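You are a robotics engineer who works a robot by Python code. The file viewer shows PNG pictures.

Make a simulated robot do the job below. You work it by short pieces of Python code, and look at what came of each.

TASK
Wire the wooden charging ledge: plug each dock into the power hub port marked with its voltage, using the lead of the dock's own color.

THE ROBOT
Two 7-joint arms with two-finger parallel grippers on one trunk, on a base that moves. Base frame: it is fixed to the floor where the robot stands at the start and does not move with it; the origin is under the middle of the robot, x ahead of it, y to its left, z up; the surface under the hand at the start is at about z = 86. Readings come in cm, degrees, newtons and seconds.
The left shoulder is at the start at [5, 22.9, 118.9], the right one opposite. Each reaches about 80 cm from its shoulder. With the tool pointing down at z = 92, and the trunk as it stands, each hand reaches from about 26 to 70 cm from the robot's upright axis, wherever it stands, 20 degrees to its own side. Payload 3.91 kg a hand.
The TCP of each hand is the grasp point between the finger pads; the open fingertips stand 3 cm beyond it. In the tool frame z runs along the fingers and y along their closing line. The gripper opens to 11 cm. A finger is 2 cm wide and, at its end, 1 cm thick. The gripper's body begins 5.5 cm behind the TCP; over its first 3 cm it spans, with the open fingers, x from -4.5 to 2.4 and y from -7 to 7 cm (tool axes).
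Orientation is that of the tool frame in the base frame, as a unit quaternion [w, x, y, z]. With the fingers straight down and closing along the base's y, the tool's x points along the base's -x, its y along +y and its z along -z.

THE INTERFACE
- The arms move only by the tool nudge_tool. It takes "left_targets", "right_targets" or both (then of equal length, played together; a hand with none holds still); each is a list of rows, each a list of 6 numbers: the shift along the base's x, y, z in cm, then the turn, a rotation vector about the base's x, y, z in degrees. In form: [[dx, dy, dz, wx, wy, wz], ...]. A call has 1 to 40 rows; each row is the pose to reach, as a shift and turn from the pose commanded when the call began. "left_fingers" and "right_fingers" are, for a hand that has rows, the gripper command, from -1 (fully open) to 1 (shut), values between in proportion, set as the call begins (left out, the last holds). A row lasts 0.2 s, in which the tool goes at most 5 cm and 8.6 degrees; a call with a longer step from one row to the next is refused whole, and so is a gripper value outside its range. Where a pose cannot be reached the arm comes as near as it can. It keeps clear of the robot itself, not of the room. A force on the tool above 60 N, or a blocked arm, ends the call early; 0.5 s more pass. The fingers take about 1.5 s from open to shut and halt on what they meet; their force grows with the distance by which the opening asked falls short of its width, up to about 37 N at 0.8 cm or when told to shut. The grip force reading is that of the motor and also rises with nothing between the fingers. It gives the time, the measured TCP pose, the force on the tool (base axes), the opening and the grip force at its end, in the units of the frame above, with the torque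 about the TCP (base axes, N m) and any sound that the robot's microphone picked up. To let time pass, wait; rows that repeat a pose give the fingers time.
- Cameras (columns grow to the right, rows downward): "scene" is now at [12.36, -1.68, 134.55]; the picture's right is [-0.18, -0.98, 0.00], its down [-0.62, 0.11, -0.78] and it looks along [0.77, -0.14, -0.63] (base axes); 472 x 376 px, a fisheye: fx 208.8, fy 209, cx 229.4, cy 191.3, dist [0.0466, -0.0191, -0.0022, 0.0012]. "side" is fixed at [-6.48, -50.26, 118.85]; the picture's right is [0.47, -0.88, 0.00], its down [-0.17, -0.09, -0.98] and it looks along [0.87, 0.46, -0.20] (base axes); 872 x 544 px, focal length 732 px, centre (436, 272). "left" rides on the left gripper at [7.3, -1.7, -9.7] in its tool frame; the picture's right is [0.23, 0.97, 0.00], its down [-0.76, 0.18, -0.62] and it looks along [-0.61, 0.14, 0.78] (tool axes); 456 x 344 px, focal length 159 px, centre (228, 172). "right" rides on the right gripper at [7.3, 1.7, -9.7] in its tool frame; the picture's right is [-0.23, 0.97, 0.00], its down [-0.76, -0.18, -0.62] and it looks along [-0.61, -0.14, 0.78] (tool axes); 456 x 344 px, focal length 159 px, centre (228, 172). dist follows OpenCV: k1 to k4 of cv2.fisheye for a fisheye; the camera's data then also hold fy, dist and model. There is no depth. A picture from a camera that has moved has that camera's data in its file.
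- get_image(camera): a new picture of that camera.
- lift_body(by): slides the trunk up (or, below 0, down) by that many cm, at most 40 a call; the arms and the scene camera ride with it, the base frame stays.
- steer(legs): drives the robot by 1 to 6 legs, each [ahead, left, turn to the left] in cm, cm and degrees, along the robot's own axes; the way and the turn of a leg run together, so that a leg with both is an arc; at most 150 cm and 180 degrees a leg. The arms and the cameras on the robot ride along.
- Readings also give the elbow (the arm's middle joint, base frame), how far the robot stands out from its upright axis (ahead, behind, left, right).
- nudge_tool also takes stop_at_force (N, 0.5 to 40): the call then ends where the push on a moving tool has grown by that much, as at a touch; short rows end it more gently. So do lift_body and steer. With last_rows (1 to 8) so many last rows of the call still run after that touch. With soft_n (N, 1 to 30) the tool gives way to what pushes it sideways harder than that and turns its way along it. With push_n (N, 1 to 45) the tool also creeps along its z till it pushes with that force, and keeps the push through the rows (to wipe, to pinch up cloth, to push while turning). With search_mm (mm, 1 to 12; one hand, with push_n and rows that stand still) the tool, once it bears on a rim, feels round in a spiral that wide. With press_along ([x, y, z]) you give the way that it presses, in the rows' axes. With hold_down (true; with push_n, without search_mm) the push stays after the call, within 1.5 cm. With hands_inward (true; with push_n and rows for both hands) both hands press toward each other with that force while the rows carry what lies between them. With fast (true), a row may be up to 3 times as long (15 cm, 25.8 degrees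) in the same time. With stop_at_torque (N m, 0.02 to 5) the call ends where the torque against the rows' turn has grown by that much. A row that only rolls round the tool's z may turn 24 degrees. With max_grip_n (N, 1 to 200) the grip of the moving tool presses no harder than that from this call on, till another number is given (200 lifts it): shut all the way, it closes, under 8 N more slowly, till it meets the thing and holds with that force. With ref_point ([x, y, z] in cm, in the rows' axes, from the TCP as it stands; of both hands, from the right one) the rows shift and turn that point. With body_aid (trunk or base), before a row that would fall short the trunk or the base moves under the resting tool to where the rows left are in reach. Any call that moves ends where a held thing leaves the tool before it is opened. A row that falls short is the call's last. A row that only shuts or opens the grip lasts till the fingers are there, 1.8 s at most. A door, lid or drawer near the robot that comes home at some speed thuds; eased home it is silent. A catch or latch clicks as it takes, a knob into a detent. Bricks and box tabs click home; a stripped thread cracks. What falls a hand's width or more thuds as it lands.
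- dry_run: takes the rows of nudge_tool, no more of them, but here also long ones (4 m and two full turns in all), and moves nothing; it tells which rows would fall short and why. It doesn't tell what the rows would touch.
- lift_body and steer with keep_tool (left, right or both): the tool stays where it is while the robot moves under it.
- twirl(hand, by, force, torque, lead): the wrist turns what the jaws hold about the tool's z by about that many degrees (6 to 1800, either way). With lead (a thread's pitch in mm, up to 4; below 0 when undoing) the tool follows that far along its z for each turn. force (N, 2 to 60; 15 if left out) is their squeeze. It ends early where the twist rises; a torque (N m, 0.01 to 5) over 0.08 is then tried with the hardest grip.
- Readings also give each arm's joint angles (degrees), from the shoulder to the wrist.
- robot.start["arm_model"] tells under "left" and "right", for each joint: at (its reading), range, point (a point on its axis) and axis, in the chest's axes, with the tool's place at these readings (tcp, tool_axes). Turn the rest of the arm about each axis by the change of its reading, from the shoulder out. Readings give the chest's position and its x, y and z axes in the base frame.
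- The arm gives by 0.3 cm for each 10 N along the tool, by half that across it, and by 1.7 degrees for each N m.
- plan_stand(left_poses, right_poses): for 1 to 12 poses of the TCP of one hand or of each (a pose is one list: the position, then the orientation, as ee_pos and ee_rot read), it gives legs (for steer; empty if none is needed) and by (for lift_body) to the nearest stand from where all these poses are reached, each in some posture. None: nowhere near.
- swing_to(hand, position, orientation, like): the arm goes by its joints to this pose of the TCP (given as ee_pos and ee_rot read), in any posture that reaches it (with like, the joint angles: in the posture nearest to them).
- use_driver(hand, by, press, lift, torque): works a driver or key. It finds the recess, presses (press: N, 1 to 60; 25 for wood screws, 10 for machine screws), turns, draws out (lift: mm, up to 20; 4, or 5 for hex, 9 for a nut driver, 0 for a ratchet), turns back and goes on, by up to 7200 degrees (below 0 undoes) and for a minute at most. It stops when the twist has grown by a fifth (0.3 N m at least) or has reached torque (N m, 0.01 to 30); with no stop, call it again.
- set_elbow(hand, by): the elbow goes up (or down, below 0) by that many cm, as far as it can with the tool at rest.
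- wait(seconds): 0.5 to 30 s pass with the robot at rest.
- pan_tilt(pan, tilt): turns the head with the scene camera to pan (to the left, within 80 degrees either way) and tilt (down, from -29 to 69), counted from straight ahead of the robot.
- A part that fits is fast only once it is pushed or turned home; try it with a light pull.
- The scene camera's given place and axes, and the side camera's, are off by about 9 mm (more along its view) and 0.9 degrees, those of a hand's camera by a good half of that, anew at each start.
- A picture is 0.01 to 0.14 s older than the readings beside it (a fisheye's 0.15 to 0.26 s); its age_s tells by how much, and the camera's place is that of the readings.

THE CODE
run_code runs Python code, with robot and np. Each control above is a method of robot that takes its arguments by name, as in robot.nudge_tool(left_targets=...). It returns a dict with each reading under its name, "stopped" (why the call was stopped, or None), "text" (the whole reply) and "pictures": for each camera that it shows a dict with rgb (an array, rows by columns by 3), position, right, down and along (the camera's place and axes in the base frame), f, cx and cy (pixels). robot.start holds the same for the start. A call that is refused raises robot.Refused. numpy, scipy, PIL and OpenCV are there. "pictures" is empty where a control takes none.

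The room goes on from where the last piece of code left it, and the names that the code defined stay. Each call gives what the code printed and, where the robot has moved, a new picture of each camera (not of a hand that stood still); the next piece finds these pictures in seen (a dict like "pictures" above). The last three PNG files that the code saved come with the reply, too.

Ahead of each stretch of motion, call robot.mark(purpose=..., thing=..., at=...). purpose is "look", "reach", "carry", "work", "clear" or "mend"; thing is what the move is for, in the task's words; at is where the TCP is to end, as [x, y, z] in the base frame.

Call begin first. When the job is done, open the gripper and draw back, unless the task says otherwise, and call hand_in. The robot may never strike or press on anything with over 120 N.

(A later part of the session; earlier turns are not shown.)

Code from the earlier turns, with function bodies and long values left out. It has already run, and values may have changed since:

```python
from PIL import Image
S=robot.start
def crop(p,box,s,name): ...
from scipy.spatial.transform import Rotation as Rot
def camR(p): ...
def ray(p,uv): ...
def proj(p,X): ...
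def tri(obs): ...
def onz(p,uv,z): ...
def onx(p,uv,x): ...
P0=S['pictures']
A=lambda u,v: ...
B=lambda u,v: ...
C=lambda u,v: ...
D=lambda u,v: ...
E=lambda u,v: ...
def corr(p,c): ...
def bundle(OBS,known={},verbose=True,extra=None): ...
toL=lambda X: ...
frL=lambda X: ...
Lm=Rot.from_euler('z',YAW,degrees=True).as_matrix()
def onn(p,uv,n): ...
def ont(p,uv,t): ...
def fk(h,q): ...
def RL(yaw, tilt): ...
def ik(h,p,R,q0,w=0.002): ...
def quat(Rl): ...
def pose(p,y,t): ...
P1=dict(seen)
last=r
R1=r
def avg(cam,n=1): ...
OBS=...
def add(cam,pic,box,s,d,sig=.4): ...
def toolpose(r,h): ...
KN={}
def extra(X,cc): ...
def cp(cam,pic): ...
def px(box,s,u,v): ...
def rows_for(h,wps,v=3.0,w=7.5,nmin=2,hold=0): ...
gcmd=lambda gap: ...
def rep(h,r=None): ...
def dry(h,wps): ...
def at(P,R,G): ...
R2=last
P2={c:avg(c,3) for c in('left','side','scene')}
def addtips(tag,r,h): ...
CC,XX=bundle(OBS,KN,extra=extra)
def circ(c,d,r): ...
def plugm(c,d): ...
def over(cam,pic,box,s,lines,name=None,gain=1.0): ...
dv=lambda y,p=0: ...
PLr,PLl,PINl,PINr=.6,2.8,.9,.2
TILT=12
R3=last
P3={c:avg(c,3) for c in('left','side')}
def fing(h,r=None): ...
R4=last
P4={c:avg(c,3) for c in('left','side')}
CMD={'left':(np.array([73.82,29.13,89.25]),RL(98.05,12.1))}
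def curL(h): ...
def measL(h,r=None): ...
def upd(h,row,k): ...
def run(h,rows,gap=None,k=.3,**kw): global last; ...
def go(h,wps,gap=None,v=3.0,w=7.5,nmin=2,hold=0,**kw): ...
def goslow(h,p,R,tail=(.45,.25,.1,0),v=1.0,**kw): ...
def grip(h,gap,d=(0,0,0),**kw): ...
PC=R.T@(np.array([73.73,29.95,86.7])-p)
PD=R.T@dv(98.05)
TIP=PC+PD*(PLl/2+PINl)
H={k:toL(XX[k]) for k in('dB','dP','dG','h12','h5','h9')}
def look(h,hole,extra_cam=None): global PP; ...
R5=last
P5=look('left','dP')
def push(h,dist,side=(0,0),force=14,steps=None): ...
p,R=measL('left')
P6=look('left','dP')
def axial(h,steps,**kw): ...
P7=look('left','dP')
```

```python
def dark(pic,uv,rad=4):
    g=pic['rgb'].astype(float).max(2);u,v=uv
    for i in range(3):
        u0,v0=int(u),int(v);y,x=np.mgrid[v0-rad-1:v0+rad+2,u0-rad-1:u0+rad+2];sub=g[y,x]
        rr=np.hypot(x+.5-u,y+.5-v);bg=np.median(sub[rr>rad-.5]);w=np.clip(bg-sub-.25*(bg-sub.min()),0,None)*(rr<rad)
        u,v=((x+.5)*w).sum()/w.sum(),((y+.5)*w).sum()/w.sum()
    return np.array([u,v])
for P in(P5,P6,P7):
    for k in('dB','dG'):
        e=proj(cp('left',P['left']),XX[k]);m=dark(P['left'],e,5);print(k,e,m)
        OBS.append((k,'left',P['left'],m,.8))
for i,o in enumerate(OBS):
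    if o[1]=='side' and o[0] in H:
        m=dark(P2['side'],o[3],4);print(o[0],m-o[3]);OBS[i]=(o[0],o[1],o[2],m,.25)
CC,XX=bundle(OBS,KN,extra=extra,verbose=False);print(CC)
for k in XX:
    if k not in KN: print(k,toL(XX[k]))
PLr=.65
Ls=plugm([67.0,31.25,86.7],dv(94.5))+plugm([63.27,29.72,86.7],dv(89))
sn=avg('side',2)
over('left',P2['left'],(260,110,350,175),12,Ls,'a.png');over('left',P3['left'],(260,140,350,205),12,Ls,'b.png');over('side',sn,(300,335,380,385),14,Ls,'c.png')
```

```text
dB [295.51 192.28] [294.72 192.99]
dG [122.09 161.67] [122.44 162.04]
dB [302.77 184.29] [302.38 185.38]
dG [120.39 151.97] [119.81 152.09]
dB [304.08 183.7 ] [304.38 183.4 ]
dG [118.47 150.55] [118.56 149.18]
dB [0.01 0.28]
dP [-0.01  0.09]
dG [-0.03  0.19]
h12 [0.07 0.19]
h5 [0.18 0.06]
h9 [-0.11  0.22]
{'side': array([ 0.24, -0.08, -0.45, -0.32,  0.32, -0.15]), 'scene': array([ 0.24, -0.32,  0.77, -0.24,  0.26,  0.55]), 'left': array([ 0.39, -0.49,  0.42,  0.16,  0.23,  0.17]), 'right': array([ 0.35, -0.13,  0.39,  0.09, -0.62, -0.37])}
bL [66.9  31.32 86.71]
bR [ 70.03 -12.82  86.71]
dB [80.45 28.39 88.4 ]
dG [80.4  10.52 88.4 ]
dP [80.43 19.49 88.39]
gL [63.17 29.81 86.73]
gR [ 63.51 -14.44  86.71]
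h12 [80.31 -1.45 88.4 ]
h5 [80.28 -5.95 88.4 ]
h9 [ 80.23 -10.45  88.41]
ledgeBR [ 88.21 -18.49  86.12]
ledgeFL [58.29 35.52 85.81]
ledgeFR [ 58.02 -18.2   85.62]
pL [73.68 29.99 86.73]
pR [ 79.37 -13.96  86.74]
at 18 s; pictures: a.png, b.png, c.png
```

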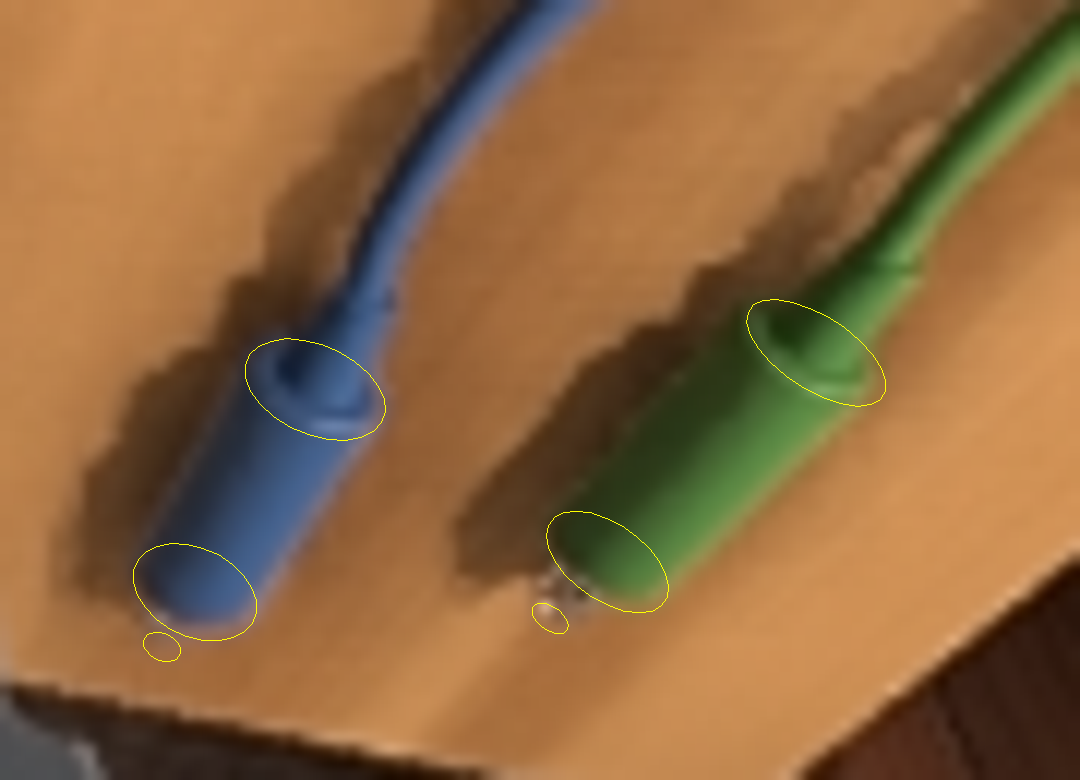

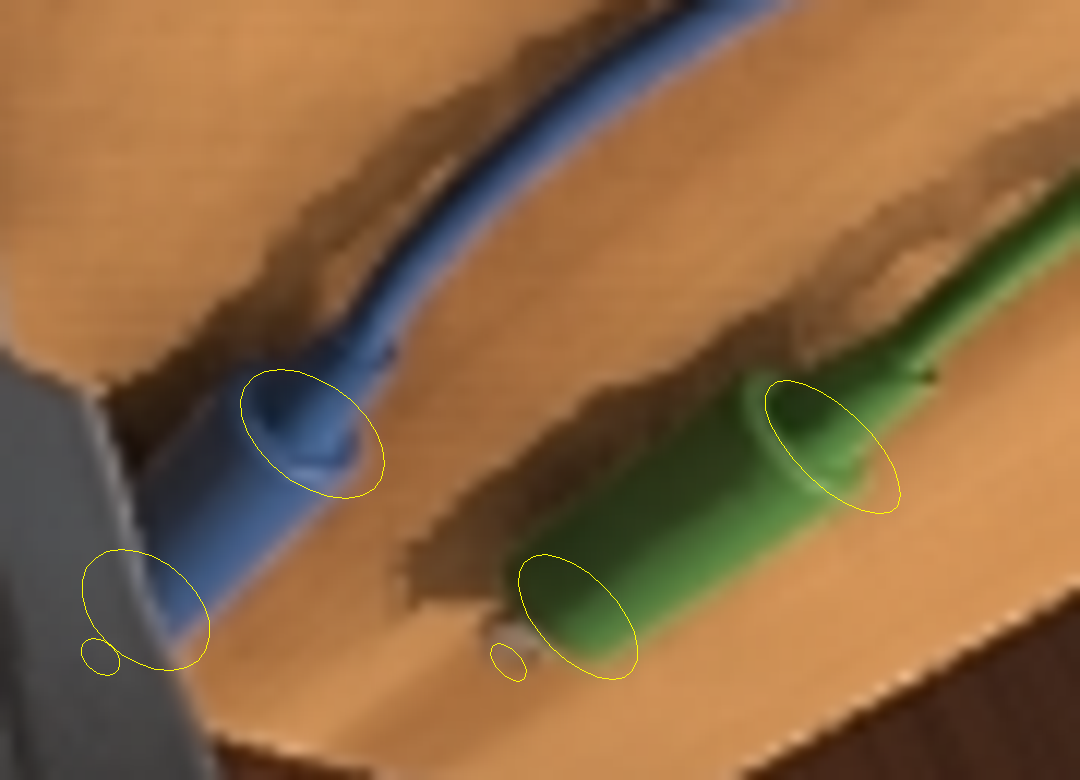

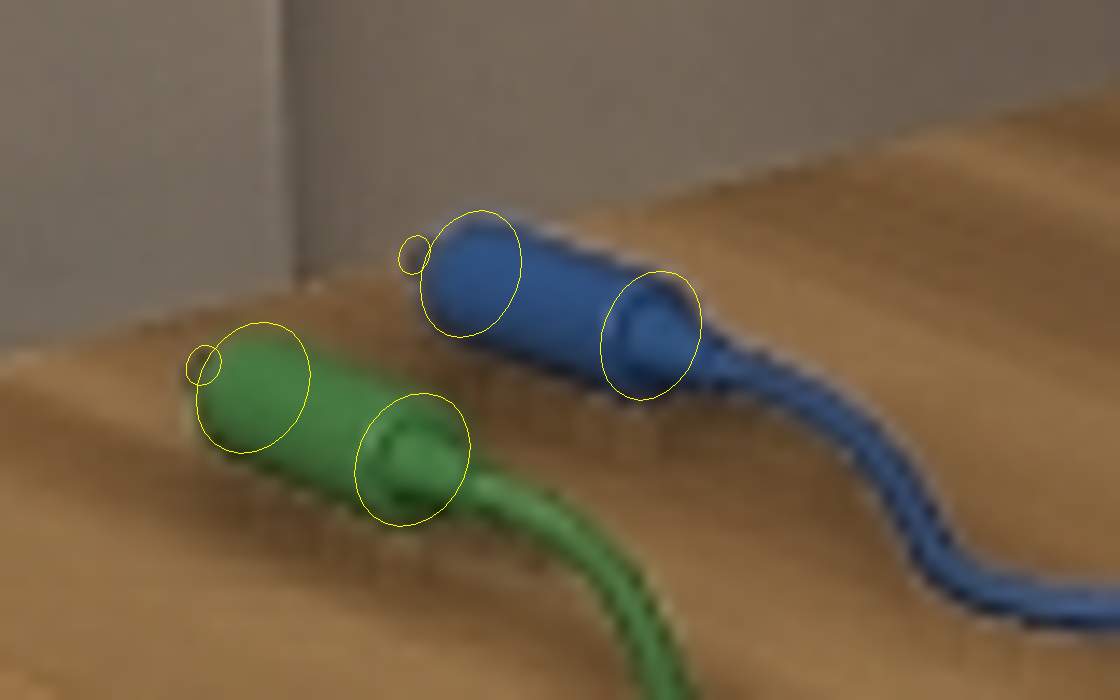

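```python
PLr=.6;PINl=.85
H={k:toL(XX[k]) for k in H}
G0=np.array([0,0,2.62])
def gpose(c,yaw,dz=0,back=.28,tilt=TILT): return at(np.array(c)-dv(yaw)*back+[0,0,dz],RL(yaw,tilt),G0)
cB=np.array([67.03,31.2,86.69]);yB=94.5
p,R=CMD['left']
robot.mark(purpose='clear',thing='pink lead, dock end',at=list(frL(p)))
grip('left',2.9)
robot.mark(purpose='reach',thing='blue lead, dock end',at=list(frL(gpose(cB,yB)[0])))
go('left',[(p+[-1.2,0,2.6],R),(np.array([71.5,25.5,94.2]),RL(50,12)),gpose(cB,yB,2.2)],w=7)
goslow('left',*gpose(cB,yB),stop_at_force=5)
def lookg(h,c,yaw):
    global PP
    PP={k:avg(k,3) for k in(h,'side')}
    Ls=plugm(c,dv(yaw))+fing(h)
    u,v=proj(cp('side',PP['side']),frL(c)).astype(int)
    a=over(h,PP[h],(178,110,278,195),8,Ls,gain=1.3);b=over('side',PP['side'],(u-40,v-50,u+40,v+35),8,Ls,gain=1.3)
    Image.fromarray(np.hstack([np.array(a),np.array(b)])).save('a.png');return PP
P8=lookg('left',cB,yB)
```

```text
left t 18.6 L [78.35 19.55 91.04] yaw,tilt,roll [-0.13 12.4  -0.25] F [0.17 0.7  1.1 ] T [-0.   -0.02  0.  ] gap 2.93 0.1 stop None
    left_mean force [0.32, -0.35, 0.25]
    right_mean force [0.27, 0.01, 0.14]
    left joints allow a turn about the tool's z of [40.0, -300.0]
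    q [93.9, 14.5, -103.8, 64.9, -90.7, 72.0, -128.5] elbow [ 53.29  40.95 114.52]
    meas-cmd [ 0.16 -0.    0.08] [-0.24 -0.37 -0.24]
left t 23.1 L [66.98 30.43 91.46] yaw,tilt,roll [94.47 11.71  0.04] F [ 0.03  0.22 -0.5 ] T [-0.02 -0.01  0.03] gap 2.93 0.1 stop None
    left joints allow a turn about the tool's z of [140.0, -200.0]
    q [99.9, 32.6, -109.0, 92.1, -87.3, 86.6, -27.4] elbow [ 49.58  49.95 117.13]
    meas-cmd [-0.11  0.06  0.01] [-0.29  0.02 -0.02]
left t 24.7 L [66.89 30.4  89.36] yaw,tilt,roll [94.38 11.72  0.05] F [ 0.23 -0.34  0.6 ] T [-0.03  0.01  0.02] gap 2.93 0.2 stop None
    left joints allow a turn about the tool's z of [140.0, -200.0]
    q [97.7, 32.1, -109.9, 91.4, -89.1, 84.6, -27.1] elbow [ 49.83  49.71 115.92]
    meas-cmd [-0.21  0.02  0.11] [-0.29  0.03 -0.11]
at 25 s; pictures: scene, left, side, a.png
```

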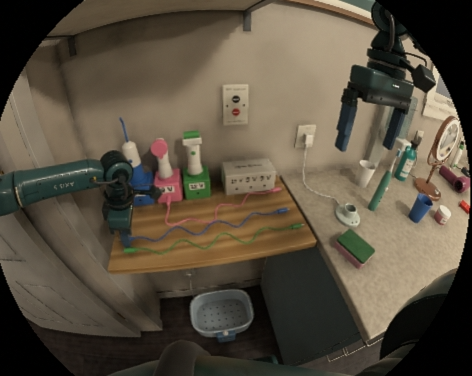

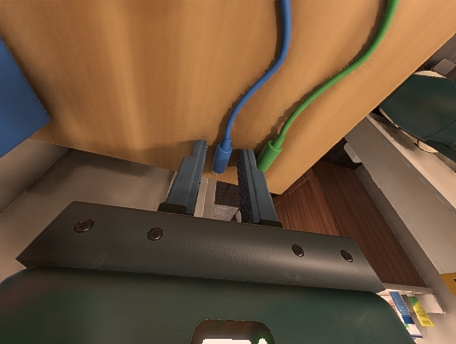

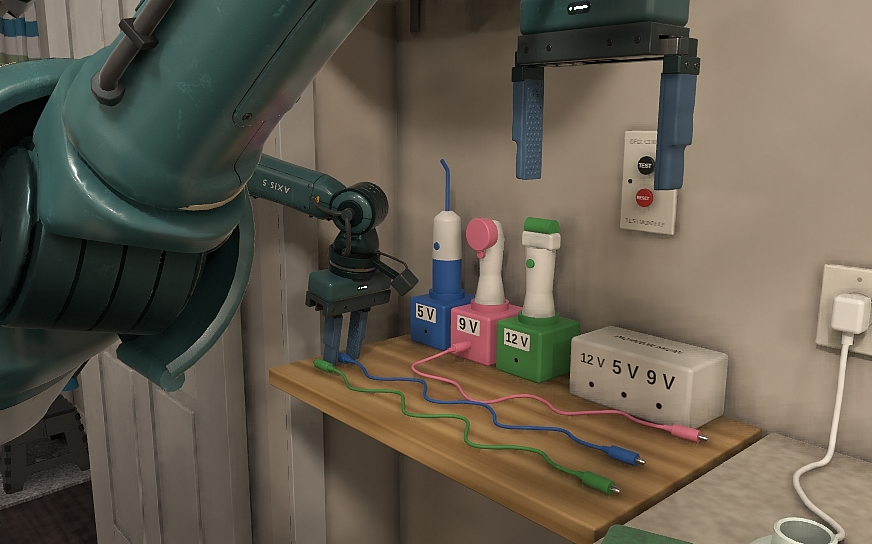

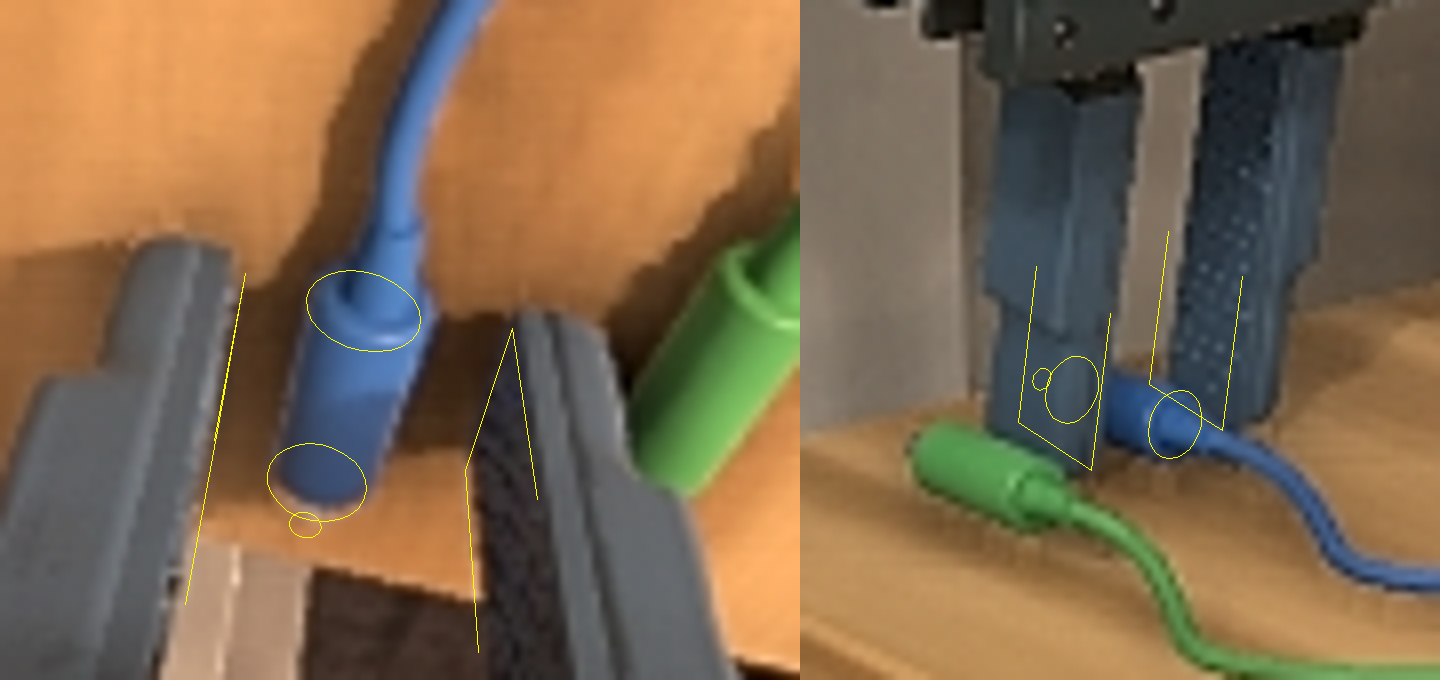

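```python
grip('left',0,k=.1)
assert 1.0<last['left_finger_gap']<1.35
def inhand(h,c,yaw):
    global PC,PD,TIP
    p,R=CMD[h];PC=R.T@(np.array(c)-p);PC[1]=0;PD=R.T@dv(yaw);PD[1]=0;TIP=PC+PD*(PLl/2+PINl);print(PC,PD,TIP)
    return np.degrees(np.arcsin(PD[2]))
tl=inhand('left',cB,yB)
Ri=RL(0,tl)
wp=[at([67.8,30.6,88.7],RL(85,tl),PC),at([73.2,28.7,88.9],RL(25,tl),PC),at(H['dB']-[.6,0,0],Ri,TIP)]
robot.mark(purpose='carry',thing='blue lead to the blue dock',at=list(frL(wp[-1][0])))
go('left',wp,w=7,k=.2)
def fixpic(h,pic):
    # the same picture, with the camera's place from the filtered tool pose
    p,R=CMD[h];p=frL(p);R=Lm@R;s=-1 if h=='left' else 1
    p0,R0=toolpose(S,h);q=dict(pic)
    q['position']=p+R@CT[h][0];q['right'],q['down'],q['along']=(R@CT[h][1]).T;return q
CT={}
for h,prs in(('left',[(S,P0),(R1,P1),(R2,P2),(R3,P3),(R4,P4),(R5,P5)]),('right',[(S,P0),(R1,P1)])):
    a=[];b=[]
    for r,P in prs:
        p0,R0=toolpose(r,h);a.append(R0.T@(P[h]['position']-p0));b.append(R0.T@camR(P[h]))
    print(np.array(a));CT[h]=(np.mean(a,0),Rot.from_matrix(b).mean().as_matrix())
def look(h,hole):
    global PP
    PP={c:avg(c,3) for c in(h,'side')}
    PP['fix']=fixpic(h,PP[h])
    p,R=CMD[h];Ls=plugm(p+R@PC,R@PD)+[circ(H[hole],[1,0,0],.28)]
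    u,v=proj(cp('side',PP['side']),frL(H[hole])).astype(int)
    ims=[]
    for L in(Ls,[]):
        a=over(h,PP['fix'],(193,130,263,190),10,L,gain=1.5);b=over('side',PP['side'],(u-50,v-30,u+20,v+30),10,L,gain=1.5)
        ims.append(np.hstack([np.array(a),np.array(b)]))
    Image.fromarray(np.vstack(ims)).save('a.png');print('side box',u-50,v-30)
    return PP
R9=last;P9=look('left','dB')
```

```text
left t 25.5 L [66.89 30.44 89.35] yaw,tilt,roll [94.38 11.72  0.05] F [-0.55  0.33  0.3 ] T [-0.01  0.03  0.01] gap 1.13 37.1 stop None
    left_mean force [0.1, 0.22, -0.25]
    right_mean force [-0.06, 0.02, -0.08]
    left joints allow a turn about the tool's z of [140.0, -200.0]
    q [97.7, 32.2, -109.9, 91.4, -89.1, 84.6, -27.2] elbow [ 50.11  49.98 115.85]
    meas-cmd [-0.14  0.06  0.07] [-0.2   0.02 -0.08]
[-0.25  0.    2.71] [-0.98  0.    0.21] [-2.45  0.    3.18]
left t 29.1 L [76.75 28.5  90.93] yaw,tilt,roll [ 0.1  11.66 -0.05] F [ 0.28  0.1  -0.6 ] T [0.02 0.01 0.02] gap 1.13 36.3 stop None
    left joints allow a turn about the tool's z of [40.0, -300.0]
    q [95.5, 29.0, -105.1, 76.0, -91.1, 71.2, -131.7] elbow [ 50.93  48.33 114.71]
    meas-cmd [-0.04  0.11 -0.08] [-0.05  0.23  0.09]
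[[ 7.32 -1.8  -9.59]
 [ 7.2  -1.79 -9.61]
 [ 7.18 -1.59 -9.66]
 [ 7.22 -1.82 -9.66]
 [ 7.25 -1.77 -9.83]
 [ 7.05 -1.74 -9.68]]
[[ 7.33  1.79 -9.65]
 [ 7.46  1.73 -9.63]]
side box 375 301
at 29 s; pictures: scene, left, side, a.png
```

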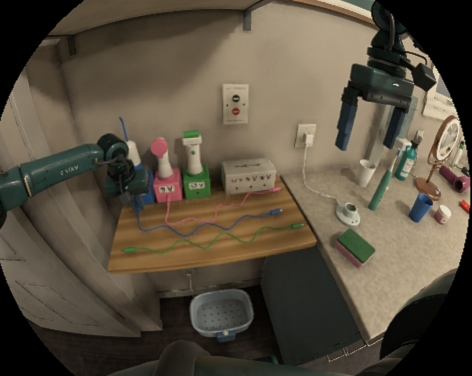

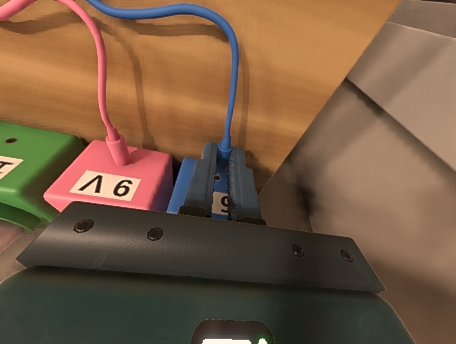

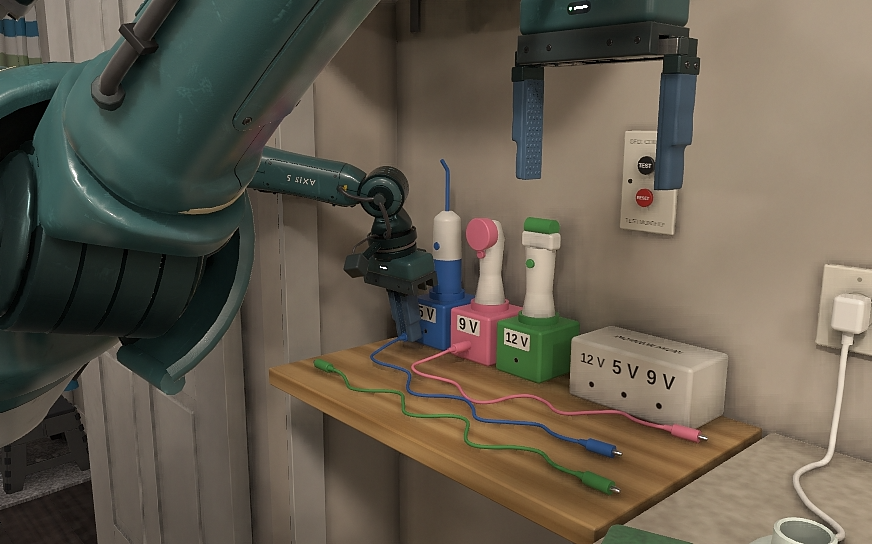

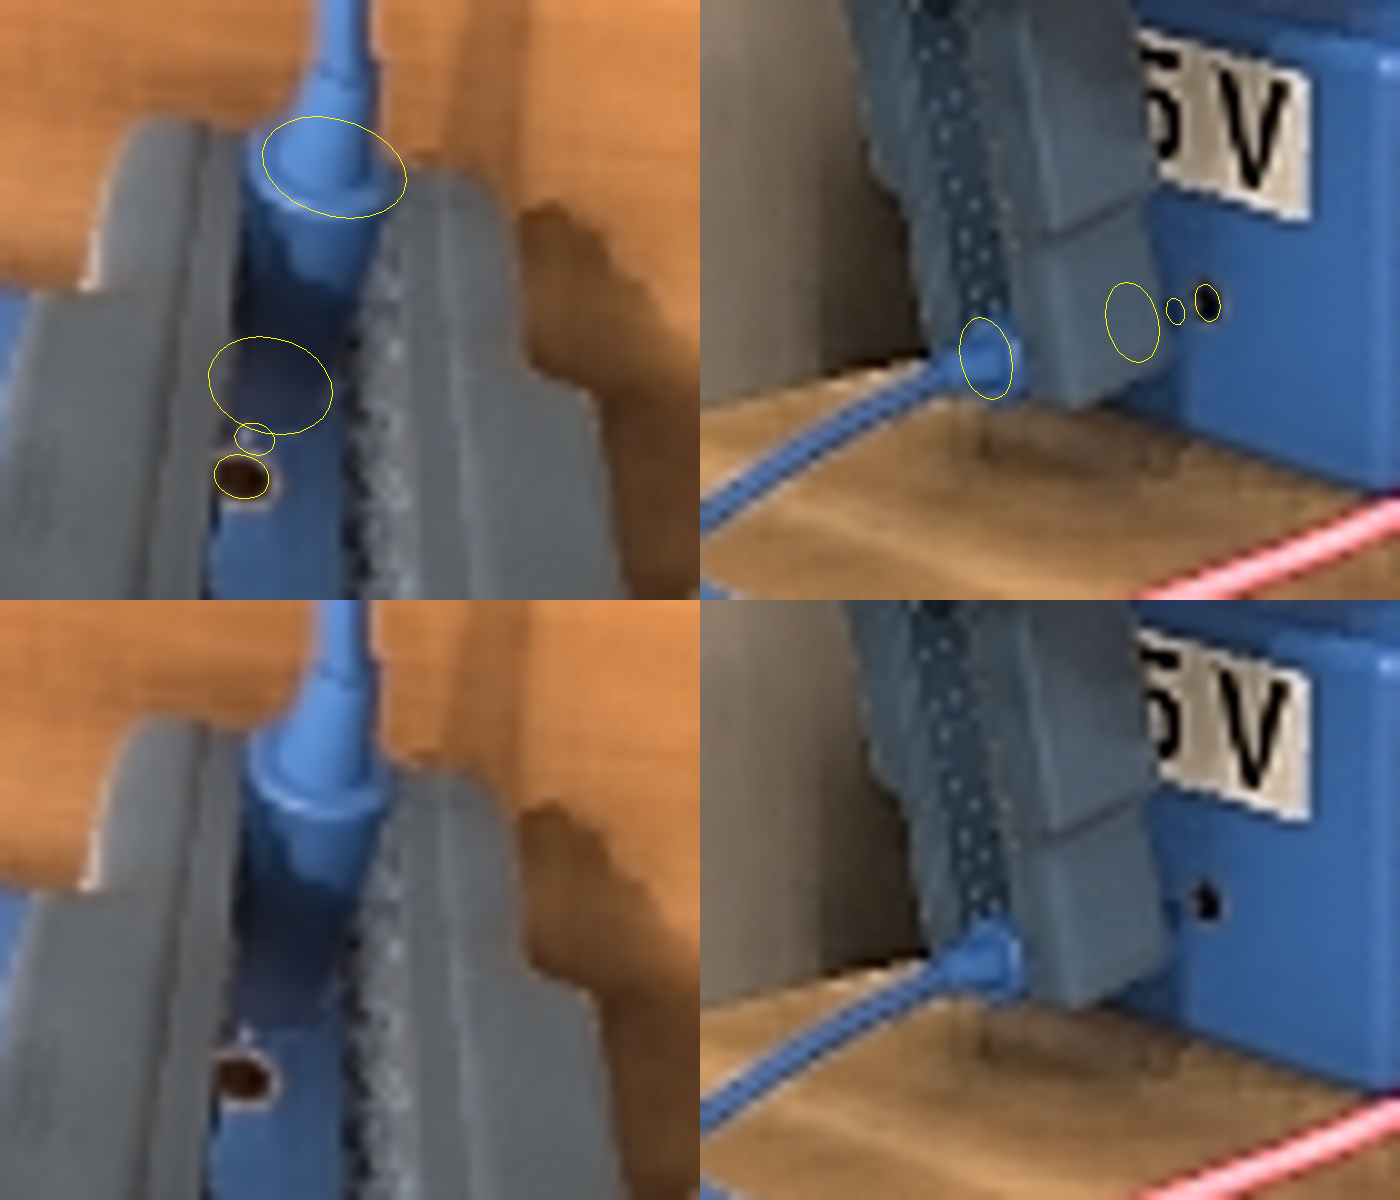

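```python
robot.mark(purpose='work',thing='blue lead into the blue dock',at=list(frL(CMD['left'][0]+[1.55,0.1,0])))
push('left',2.0,(.11,.03),force=20)
p,R=measL('left');print('front face',p+R@(PC+PD*PLl/2),H['dB'])
```

```text
left t 31.6 L [78.38 28.49 91.07] yaw,tilt,roll [ 0.2  11.17  0.09] F [-11.53   0.7    1.  ] T [ 0.01  0.28 -0.03] gap 1.13 36.8 stop None
    left joints allow a turn about the tool's z of [30.0, -310.0]
    heard snap
    q [94.6, 26.2, -104.3, 69.7, -89.7, 71.9, -135.5] elbow [ 51.54  46.94 114.35]
    meas-cmd [-0.4  -0.03  0.05] [0.09 0.67 0.2 ]
, tilt: [-10.1, 38.8]
heard: snap
front face [80.56 28.5  88.44] [80.45 28.39 88.4 ]
at 32 s; pictures: scene, left, side
```

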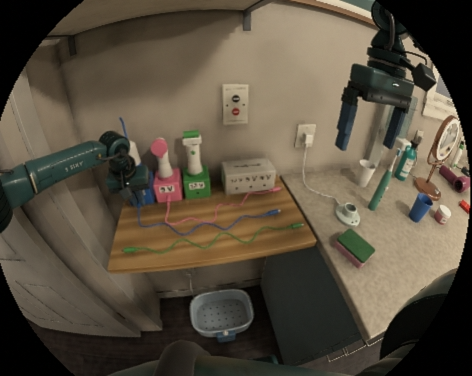

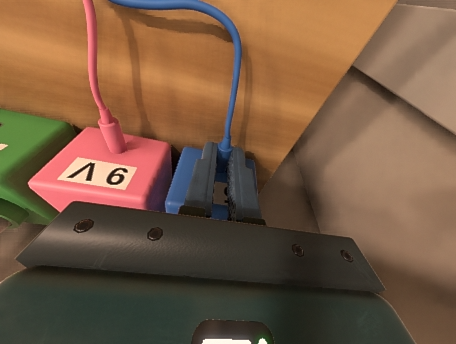

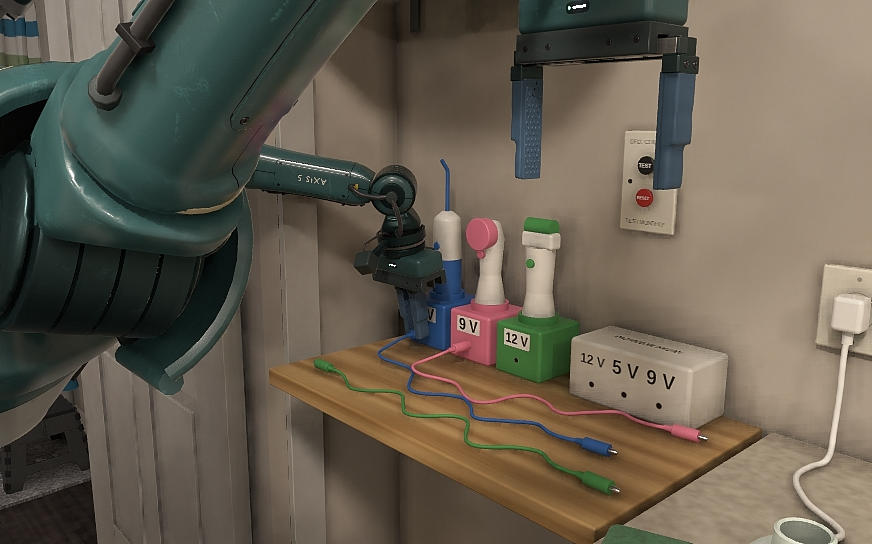

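```python
def pulltest(h):
    F=-toL(last[h+'_wrist_force'])[0];d=(F+3.3)*.034;n0=measL(h)[0][0]
    axial(h,[-d*.55,-d*.85,-d]);F=toL(last[h+'_wrist_force'])[0]
    return F>1.5 and n0-measL(h)[0][0]<.25
assert pulltest('left')
cG=np.array([63.3,29.72,86.69]);yG=89.3
p,R=CMD['left']
robot.mark(purpose='clear',thing='blue lead, dock end',at=list(frL(p)))
grip('left',2.9,k=.1)
robot.mark(purpose='reach',thing='green lead, dock end',at=list(frL(gpose(cG,yG)[0])))
go('left',[(p+[-1.4,0,2.4],R),(np.array([70,28.8,94]),RL(48,12)),gpose(cG,yG,2.0)],w=7,k=.2)
goslow('left',*gpose(cG,yG,-.03),stop_at_force=5,k=.2)
P10=lookg('left',cG,yG)
```

```text
left t 32.3 L [78.36 28.49 91.05] yaw,tilt,roll [ 0.22 11.91 -0.14] F [-1.16 -0.32  0.6 ] T [-0.02  0.06 -0.02] gap 1.13 36.7 stop None
    left joints allow a turn about the tool's z of [30.0, -300.0]
    q [94.8, 26.8, -104.4, 70.9, -90.3, 71.4, -134.6] elbow [ 51.47  47.02 114.68]
    meas-cmd [ 0.08 -0.03  0.03] [-0.12 -0.06  0.17]
, tilt: [-10.1, 38.8]
front face [80.57 28.49 88.45]
Traceback (most recent call last):
  File "code23", line 6, in <module>
    assert pulltest('left')
           ~~~~~~~~^^^^^^^^
AssertionError
at 32 s; pictures: scene, side
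```

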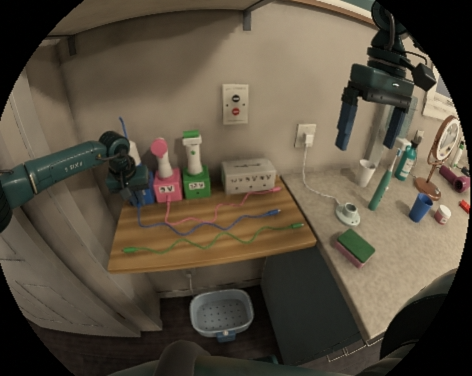

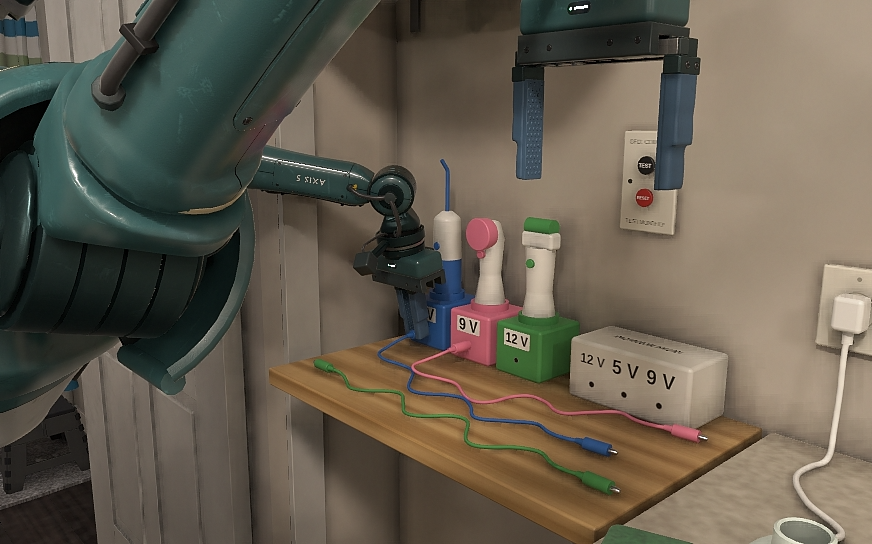

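```python
axial('left',[-.08,-.15])
F=toL(last['left_wrist_force'])[0]
cG=np.array([63.3,29.72,86.69]);yG=89.3
if F>1.5:
    p,R=CMD['left']
    robot.mark(purpose='clear',thing='blue lead, dock end',at=list(frL(p)))
    grip('left',2.9,k=.1)
    robot.mark(purpose='reach',thing='green lead, dock end',at=list(frL(gpose(cG,yG)[0])))
    go('left',[(p+[-1.4,0,2.4],R),(np.array([70,28.8,94]),RL(48,12)),gpose(cG,yG,2.0)],w=7,k=.2)
    goslow('left',*gpose(cG,yG,-.03),stop_at_force=5,k=.2)
    P10=lookg('left',cG,yG)
```

```text
left t 32.9 L [78.34 28.49 91.04] yaw,tilt,roll [ 0.21 12.13 -0.1 ] F [ 5.8  -0.44  0.  ] T [-0.03 -0.14 -0.05] gap 1.13 37.2 stop None
    left joints allow a turn about the tool's z of [30.0, -300.0]
    q [94.9, 27.1, -104.4, 71.5, -90.6, 71.1, -134.3] elbow [ 51.58  47.48 114.26]
    meas-cmd [ 0.21 -0.03  0.02] [-0.09 -0.28  0.18]
, tilt: [-10.1, 38.8]
front face [80.56 28.5  88.45]
left t 34.1 L [78.35 28.5  91.03] yaw,tilt,roll [ 0.2  12.28 -0.19] F [-0.34  0.94 -0.3 ] T [-0.02  0.    0.01] gap 2.93 0.1 stop None
    left_mean force [0.12, -0.08, 0.19]
    right_mean force [0.21, -0.04, 0.13]
    left joints allow a turn about the tool's z of [30.0, -300.0]
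    q [94.8, 27.1, -104.4, 71.4, -90.6, 71.0, -134.4] elbow [ 51.58  47.48 114.26]
    meas-cmd [ 0.22 -0.02  0.01] [-0.18 -0.43  0.15]
left t 38.3 L [63.13 28.87 91.16] yaw,tilt,roll [89.28 12.17 -0.17] F [-0.55  0.33 -0.3 ] T [-0.    0.03 -0.02] gap 2.93 0.1 stop None
    left joints allow a turn about the tool's z of [140.0, -190.0]
    q [100.0, 34.1, -108.1, 102.1, -89.6, 87.1, -23.8] elbow [ 49.45  50.74 116.63]
    meas-cmd [-0.16 -0.02 -0.09] [ 0.16 -0.17 -0.05]
left t 39.9 L [63.31 28.85 89.16] yaw,tilt,roll [89.28 12.17 -0.17] F [ 0.67 -0.08 -0.6 ] T [ 0.02 -0.02 -0.05] gap 2.93 0.0 stop None
    left joints allow a turn about the tool's z of [140.0, -190.0]
    q [97.8, 33.6, -109.1, 101.3, -91.6, 85.3, -23.5] elbow [ 49.8   50.44 115.63]
    meas-cmd [ 0.02 -0.04 -0.06] [ 0.16 -0.17 -0.05]
at 40 s; pictures: scene, left, side, a.png
```

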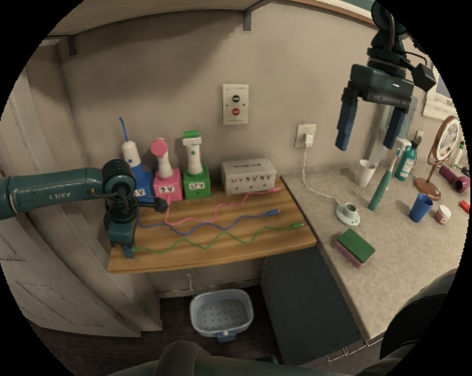

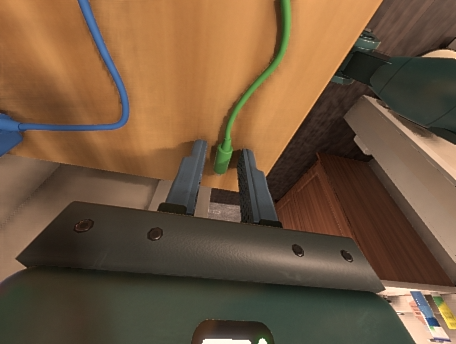

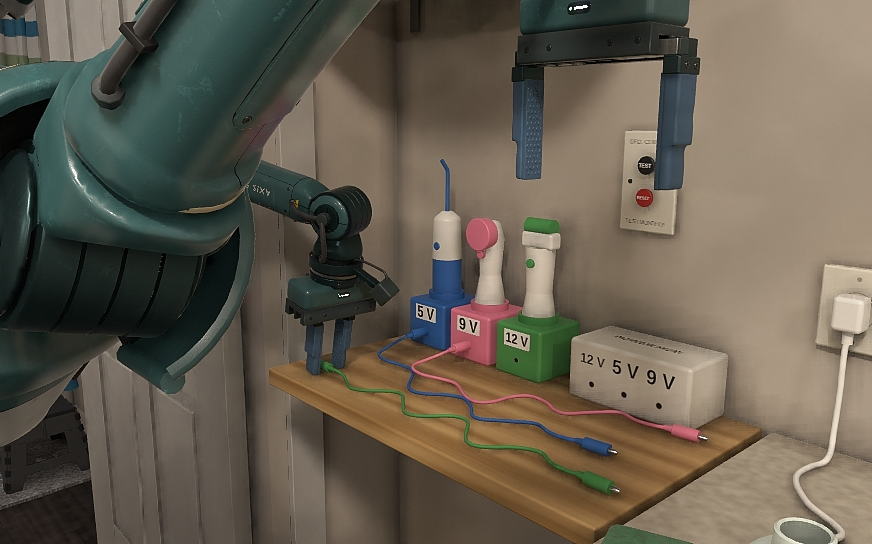

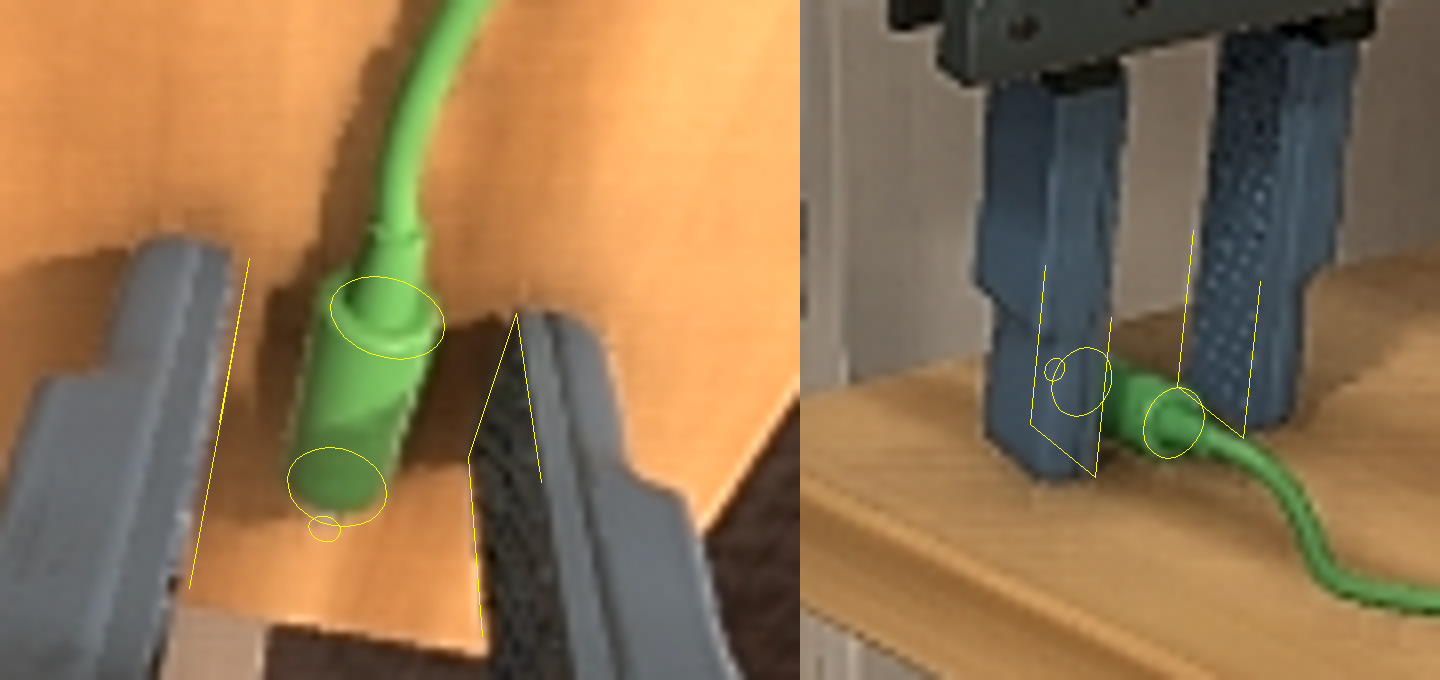

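```python
grip('left',0,k=.1)
assert 1.0<last['left_finger_gap']<1.35
tl=inhand('left',cG,yG)
Ri=RL(0,tl)
wp=[at([64.6,28,89.2],RL(82,tl),PC),at([70,17,90.3],RL(42,tl),PC),at([74.6,11.2,89],RL(8,tl),PC),at(H['dG']-[.6,-.06,0],Ri,TIP)]
robot.mark(purpose='carry',thing='green lead to the green dock',at=list(frL(wp[-1][0])))
go('left',wp,w=7,v=2.5,k=.2)
R11=last;P11=look('left','dG')
```

```text
left t 40.7 L [63.31 28.85 89.15] yaw,tilt,roll [89.28 12.17 -0.17] F [ 0.4   0.36 -0.7 ] T [-0.01  0.03  0.  ] gap 1.13 36.8 stop None
    left_mean force [0.1, -0.01, -0.32]
    right_mean force [-0.2, 0.02, 0.13]
    left joints allow a turn about the tool's z of [140.0, -190.0]
    q [97.8, 33.5, -109.1, 101.3, -91.6, 85.3, -23.5] elbow [ 49.9   50.35 115.68]
    meas-cmd [ 0.02 -0.03 -0.06] [ 0.13 -0.14 -0.04]
[-0.29  0.    2.63] [-0.98  0.    0.21] [-2.49  0.    3.1 ]
left t 44.4 L [76.6  10.6  90.93] yaw,tilt,roll [ 0.21 12.13 -0.1 ] F [-0.1   0.28 -1.3 ] T [ 0.    0.02 -0.01] gap 1.13 37.2 stop None
    left joints allow a turn about the tool's z of [40.0, -290.0]
    q [92.4, 1.6, -101.5, 57.2, -92.0, 74.8, -122.8] elbow [ 54.02  33.9  113.62]
    meas-cmd [-0.1   0.02  0.02] [-0.1  -0.09  0.19]
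side box 466 330
at 44 s; pictures: scene, left, side, a.png
```

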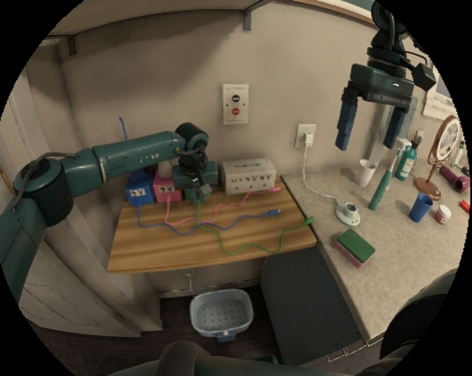

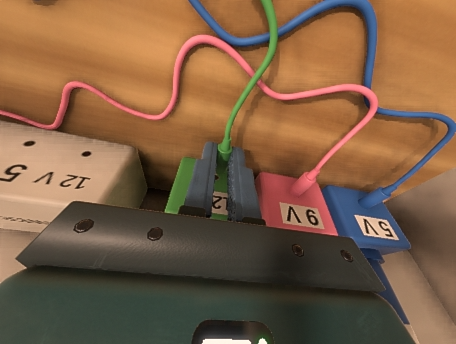

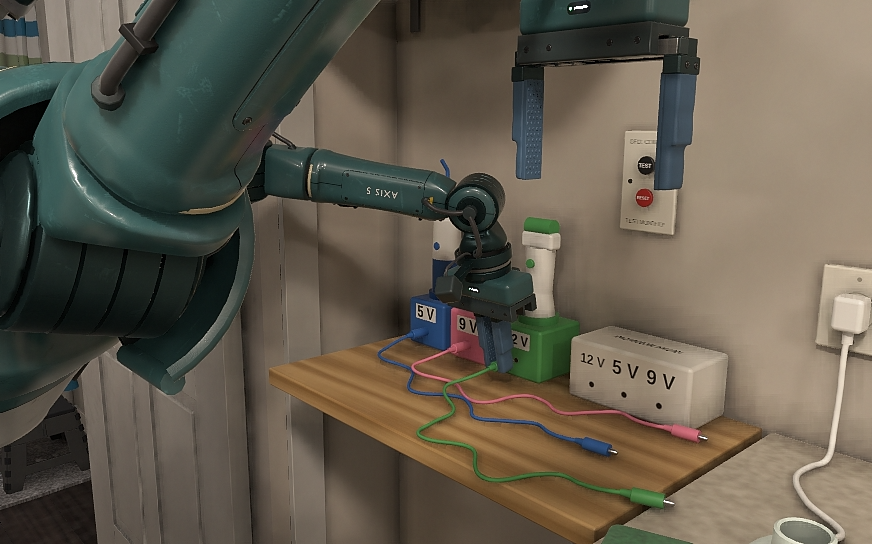

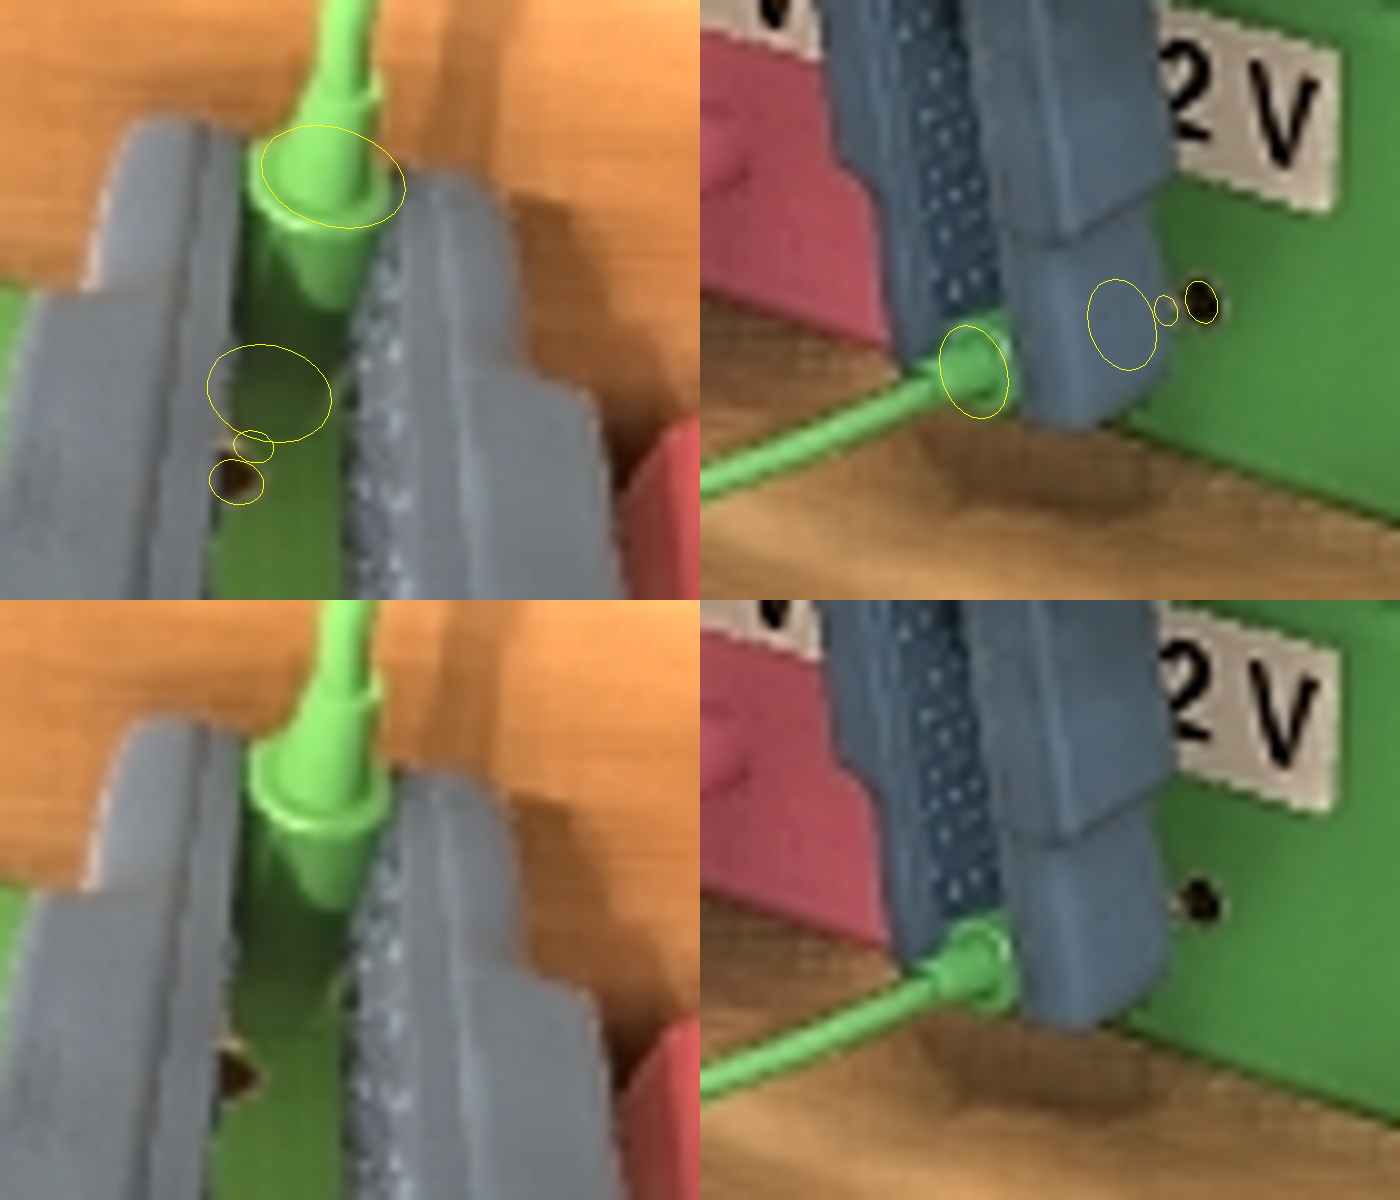

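```python
robot.mark(purpose='work',thing='green lead into the green dock',at=list(frL(CMD['left'][0]+[1.55,0,0])))
push('left',1.95,(0,-.06),force=20)
p,R=measL('left');print('front face',p+R@(PC+PD*PLl/2),H['dG'])
def pulltest(h):
    F=-toL(last[h+'_wrist_force'])[0];d=(F+3.5)*.037;n0=measL(h)[0][0]
    axial(h,[-d*.6,-d*.92,-d*.99,-d]);F=toL(last[h+'_wrist_force'])[0]
    return F>1.5 and n0-measL(h)[0][0]<.25
if 'snap' in str(last.get('heard')): print(pulltest('left'))
```

```text
left t 46.7 L [78.15 10.47 90.87] yaw,tilt,roll [-0.01 11.32 -0.1 ] F [-12.65   2.31   3.6 ] T [0.04 0.22 0.04] gap 1.16 37.0 stop None
    left joints allow a turn about the tool's z of [40.0, -300.0]
    heard snap
    q [91.2, -1.8, -100.8, 48.5, -90.6, 75.6, -128.4] elbow [ 53.7  32.2 113. ]
    meas-cmd [-0.49 -0.11  0.02] [-0.08  0.74 -0.07]
, tilt: [-10.1, 38.8]
heard: snap
front face [80.36 10.47 88.33] [80.4  10.52 88.4 ]
left t 47.6 L [78.12 10.48 90.83] yaw,tilt,roll [-0.02 12.05 -0.21] F [-0.66 -2.58  0.  ] T [-0.07  0.06 -0.04] gap 1.16 37.4 stop None
    left joints allow a turn about the tool's z of [40.0, -300.0]
    q [91.5, -0.8, -101.0, 50.7, -91.3, 74.9, -127.1] elbow [ 53.84  32.19 113.18]
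    meas-cmd [ 0.08 -0.1  -0.02] [-0.18  0.02 -0.1 ]
, tilt: [-10.1, 38.8]
front face [80.35 10.47 88.32]
False
at 48 s; pictures: scene, left, side
```

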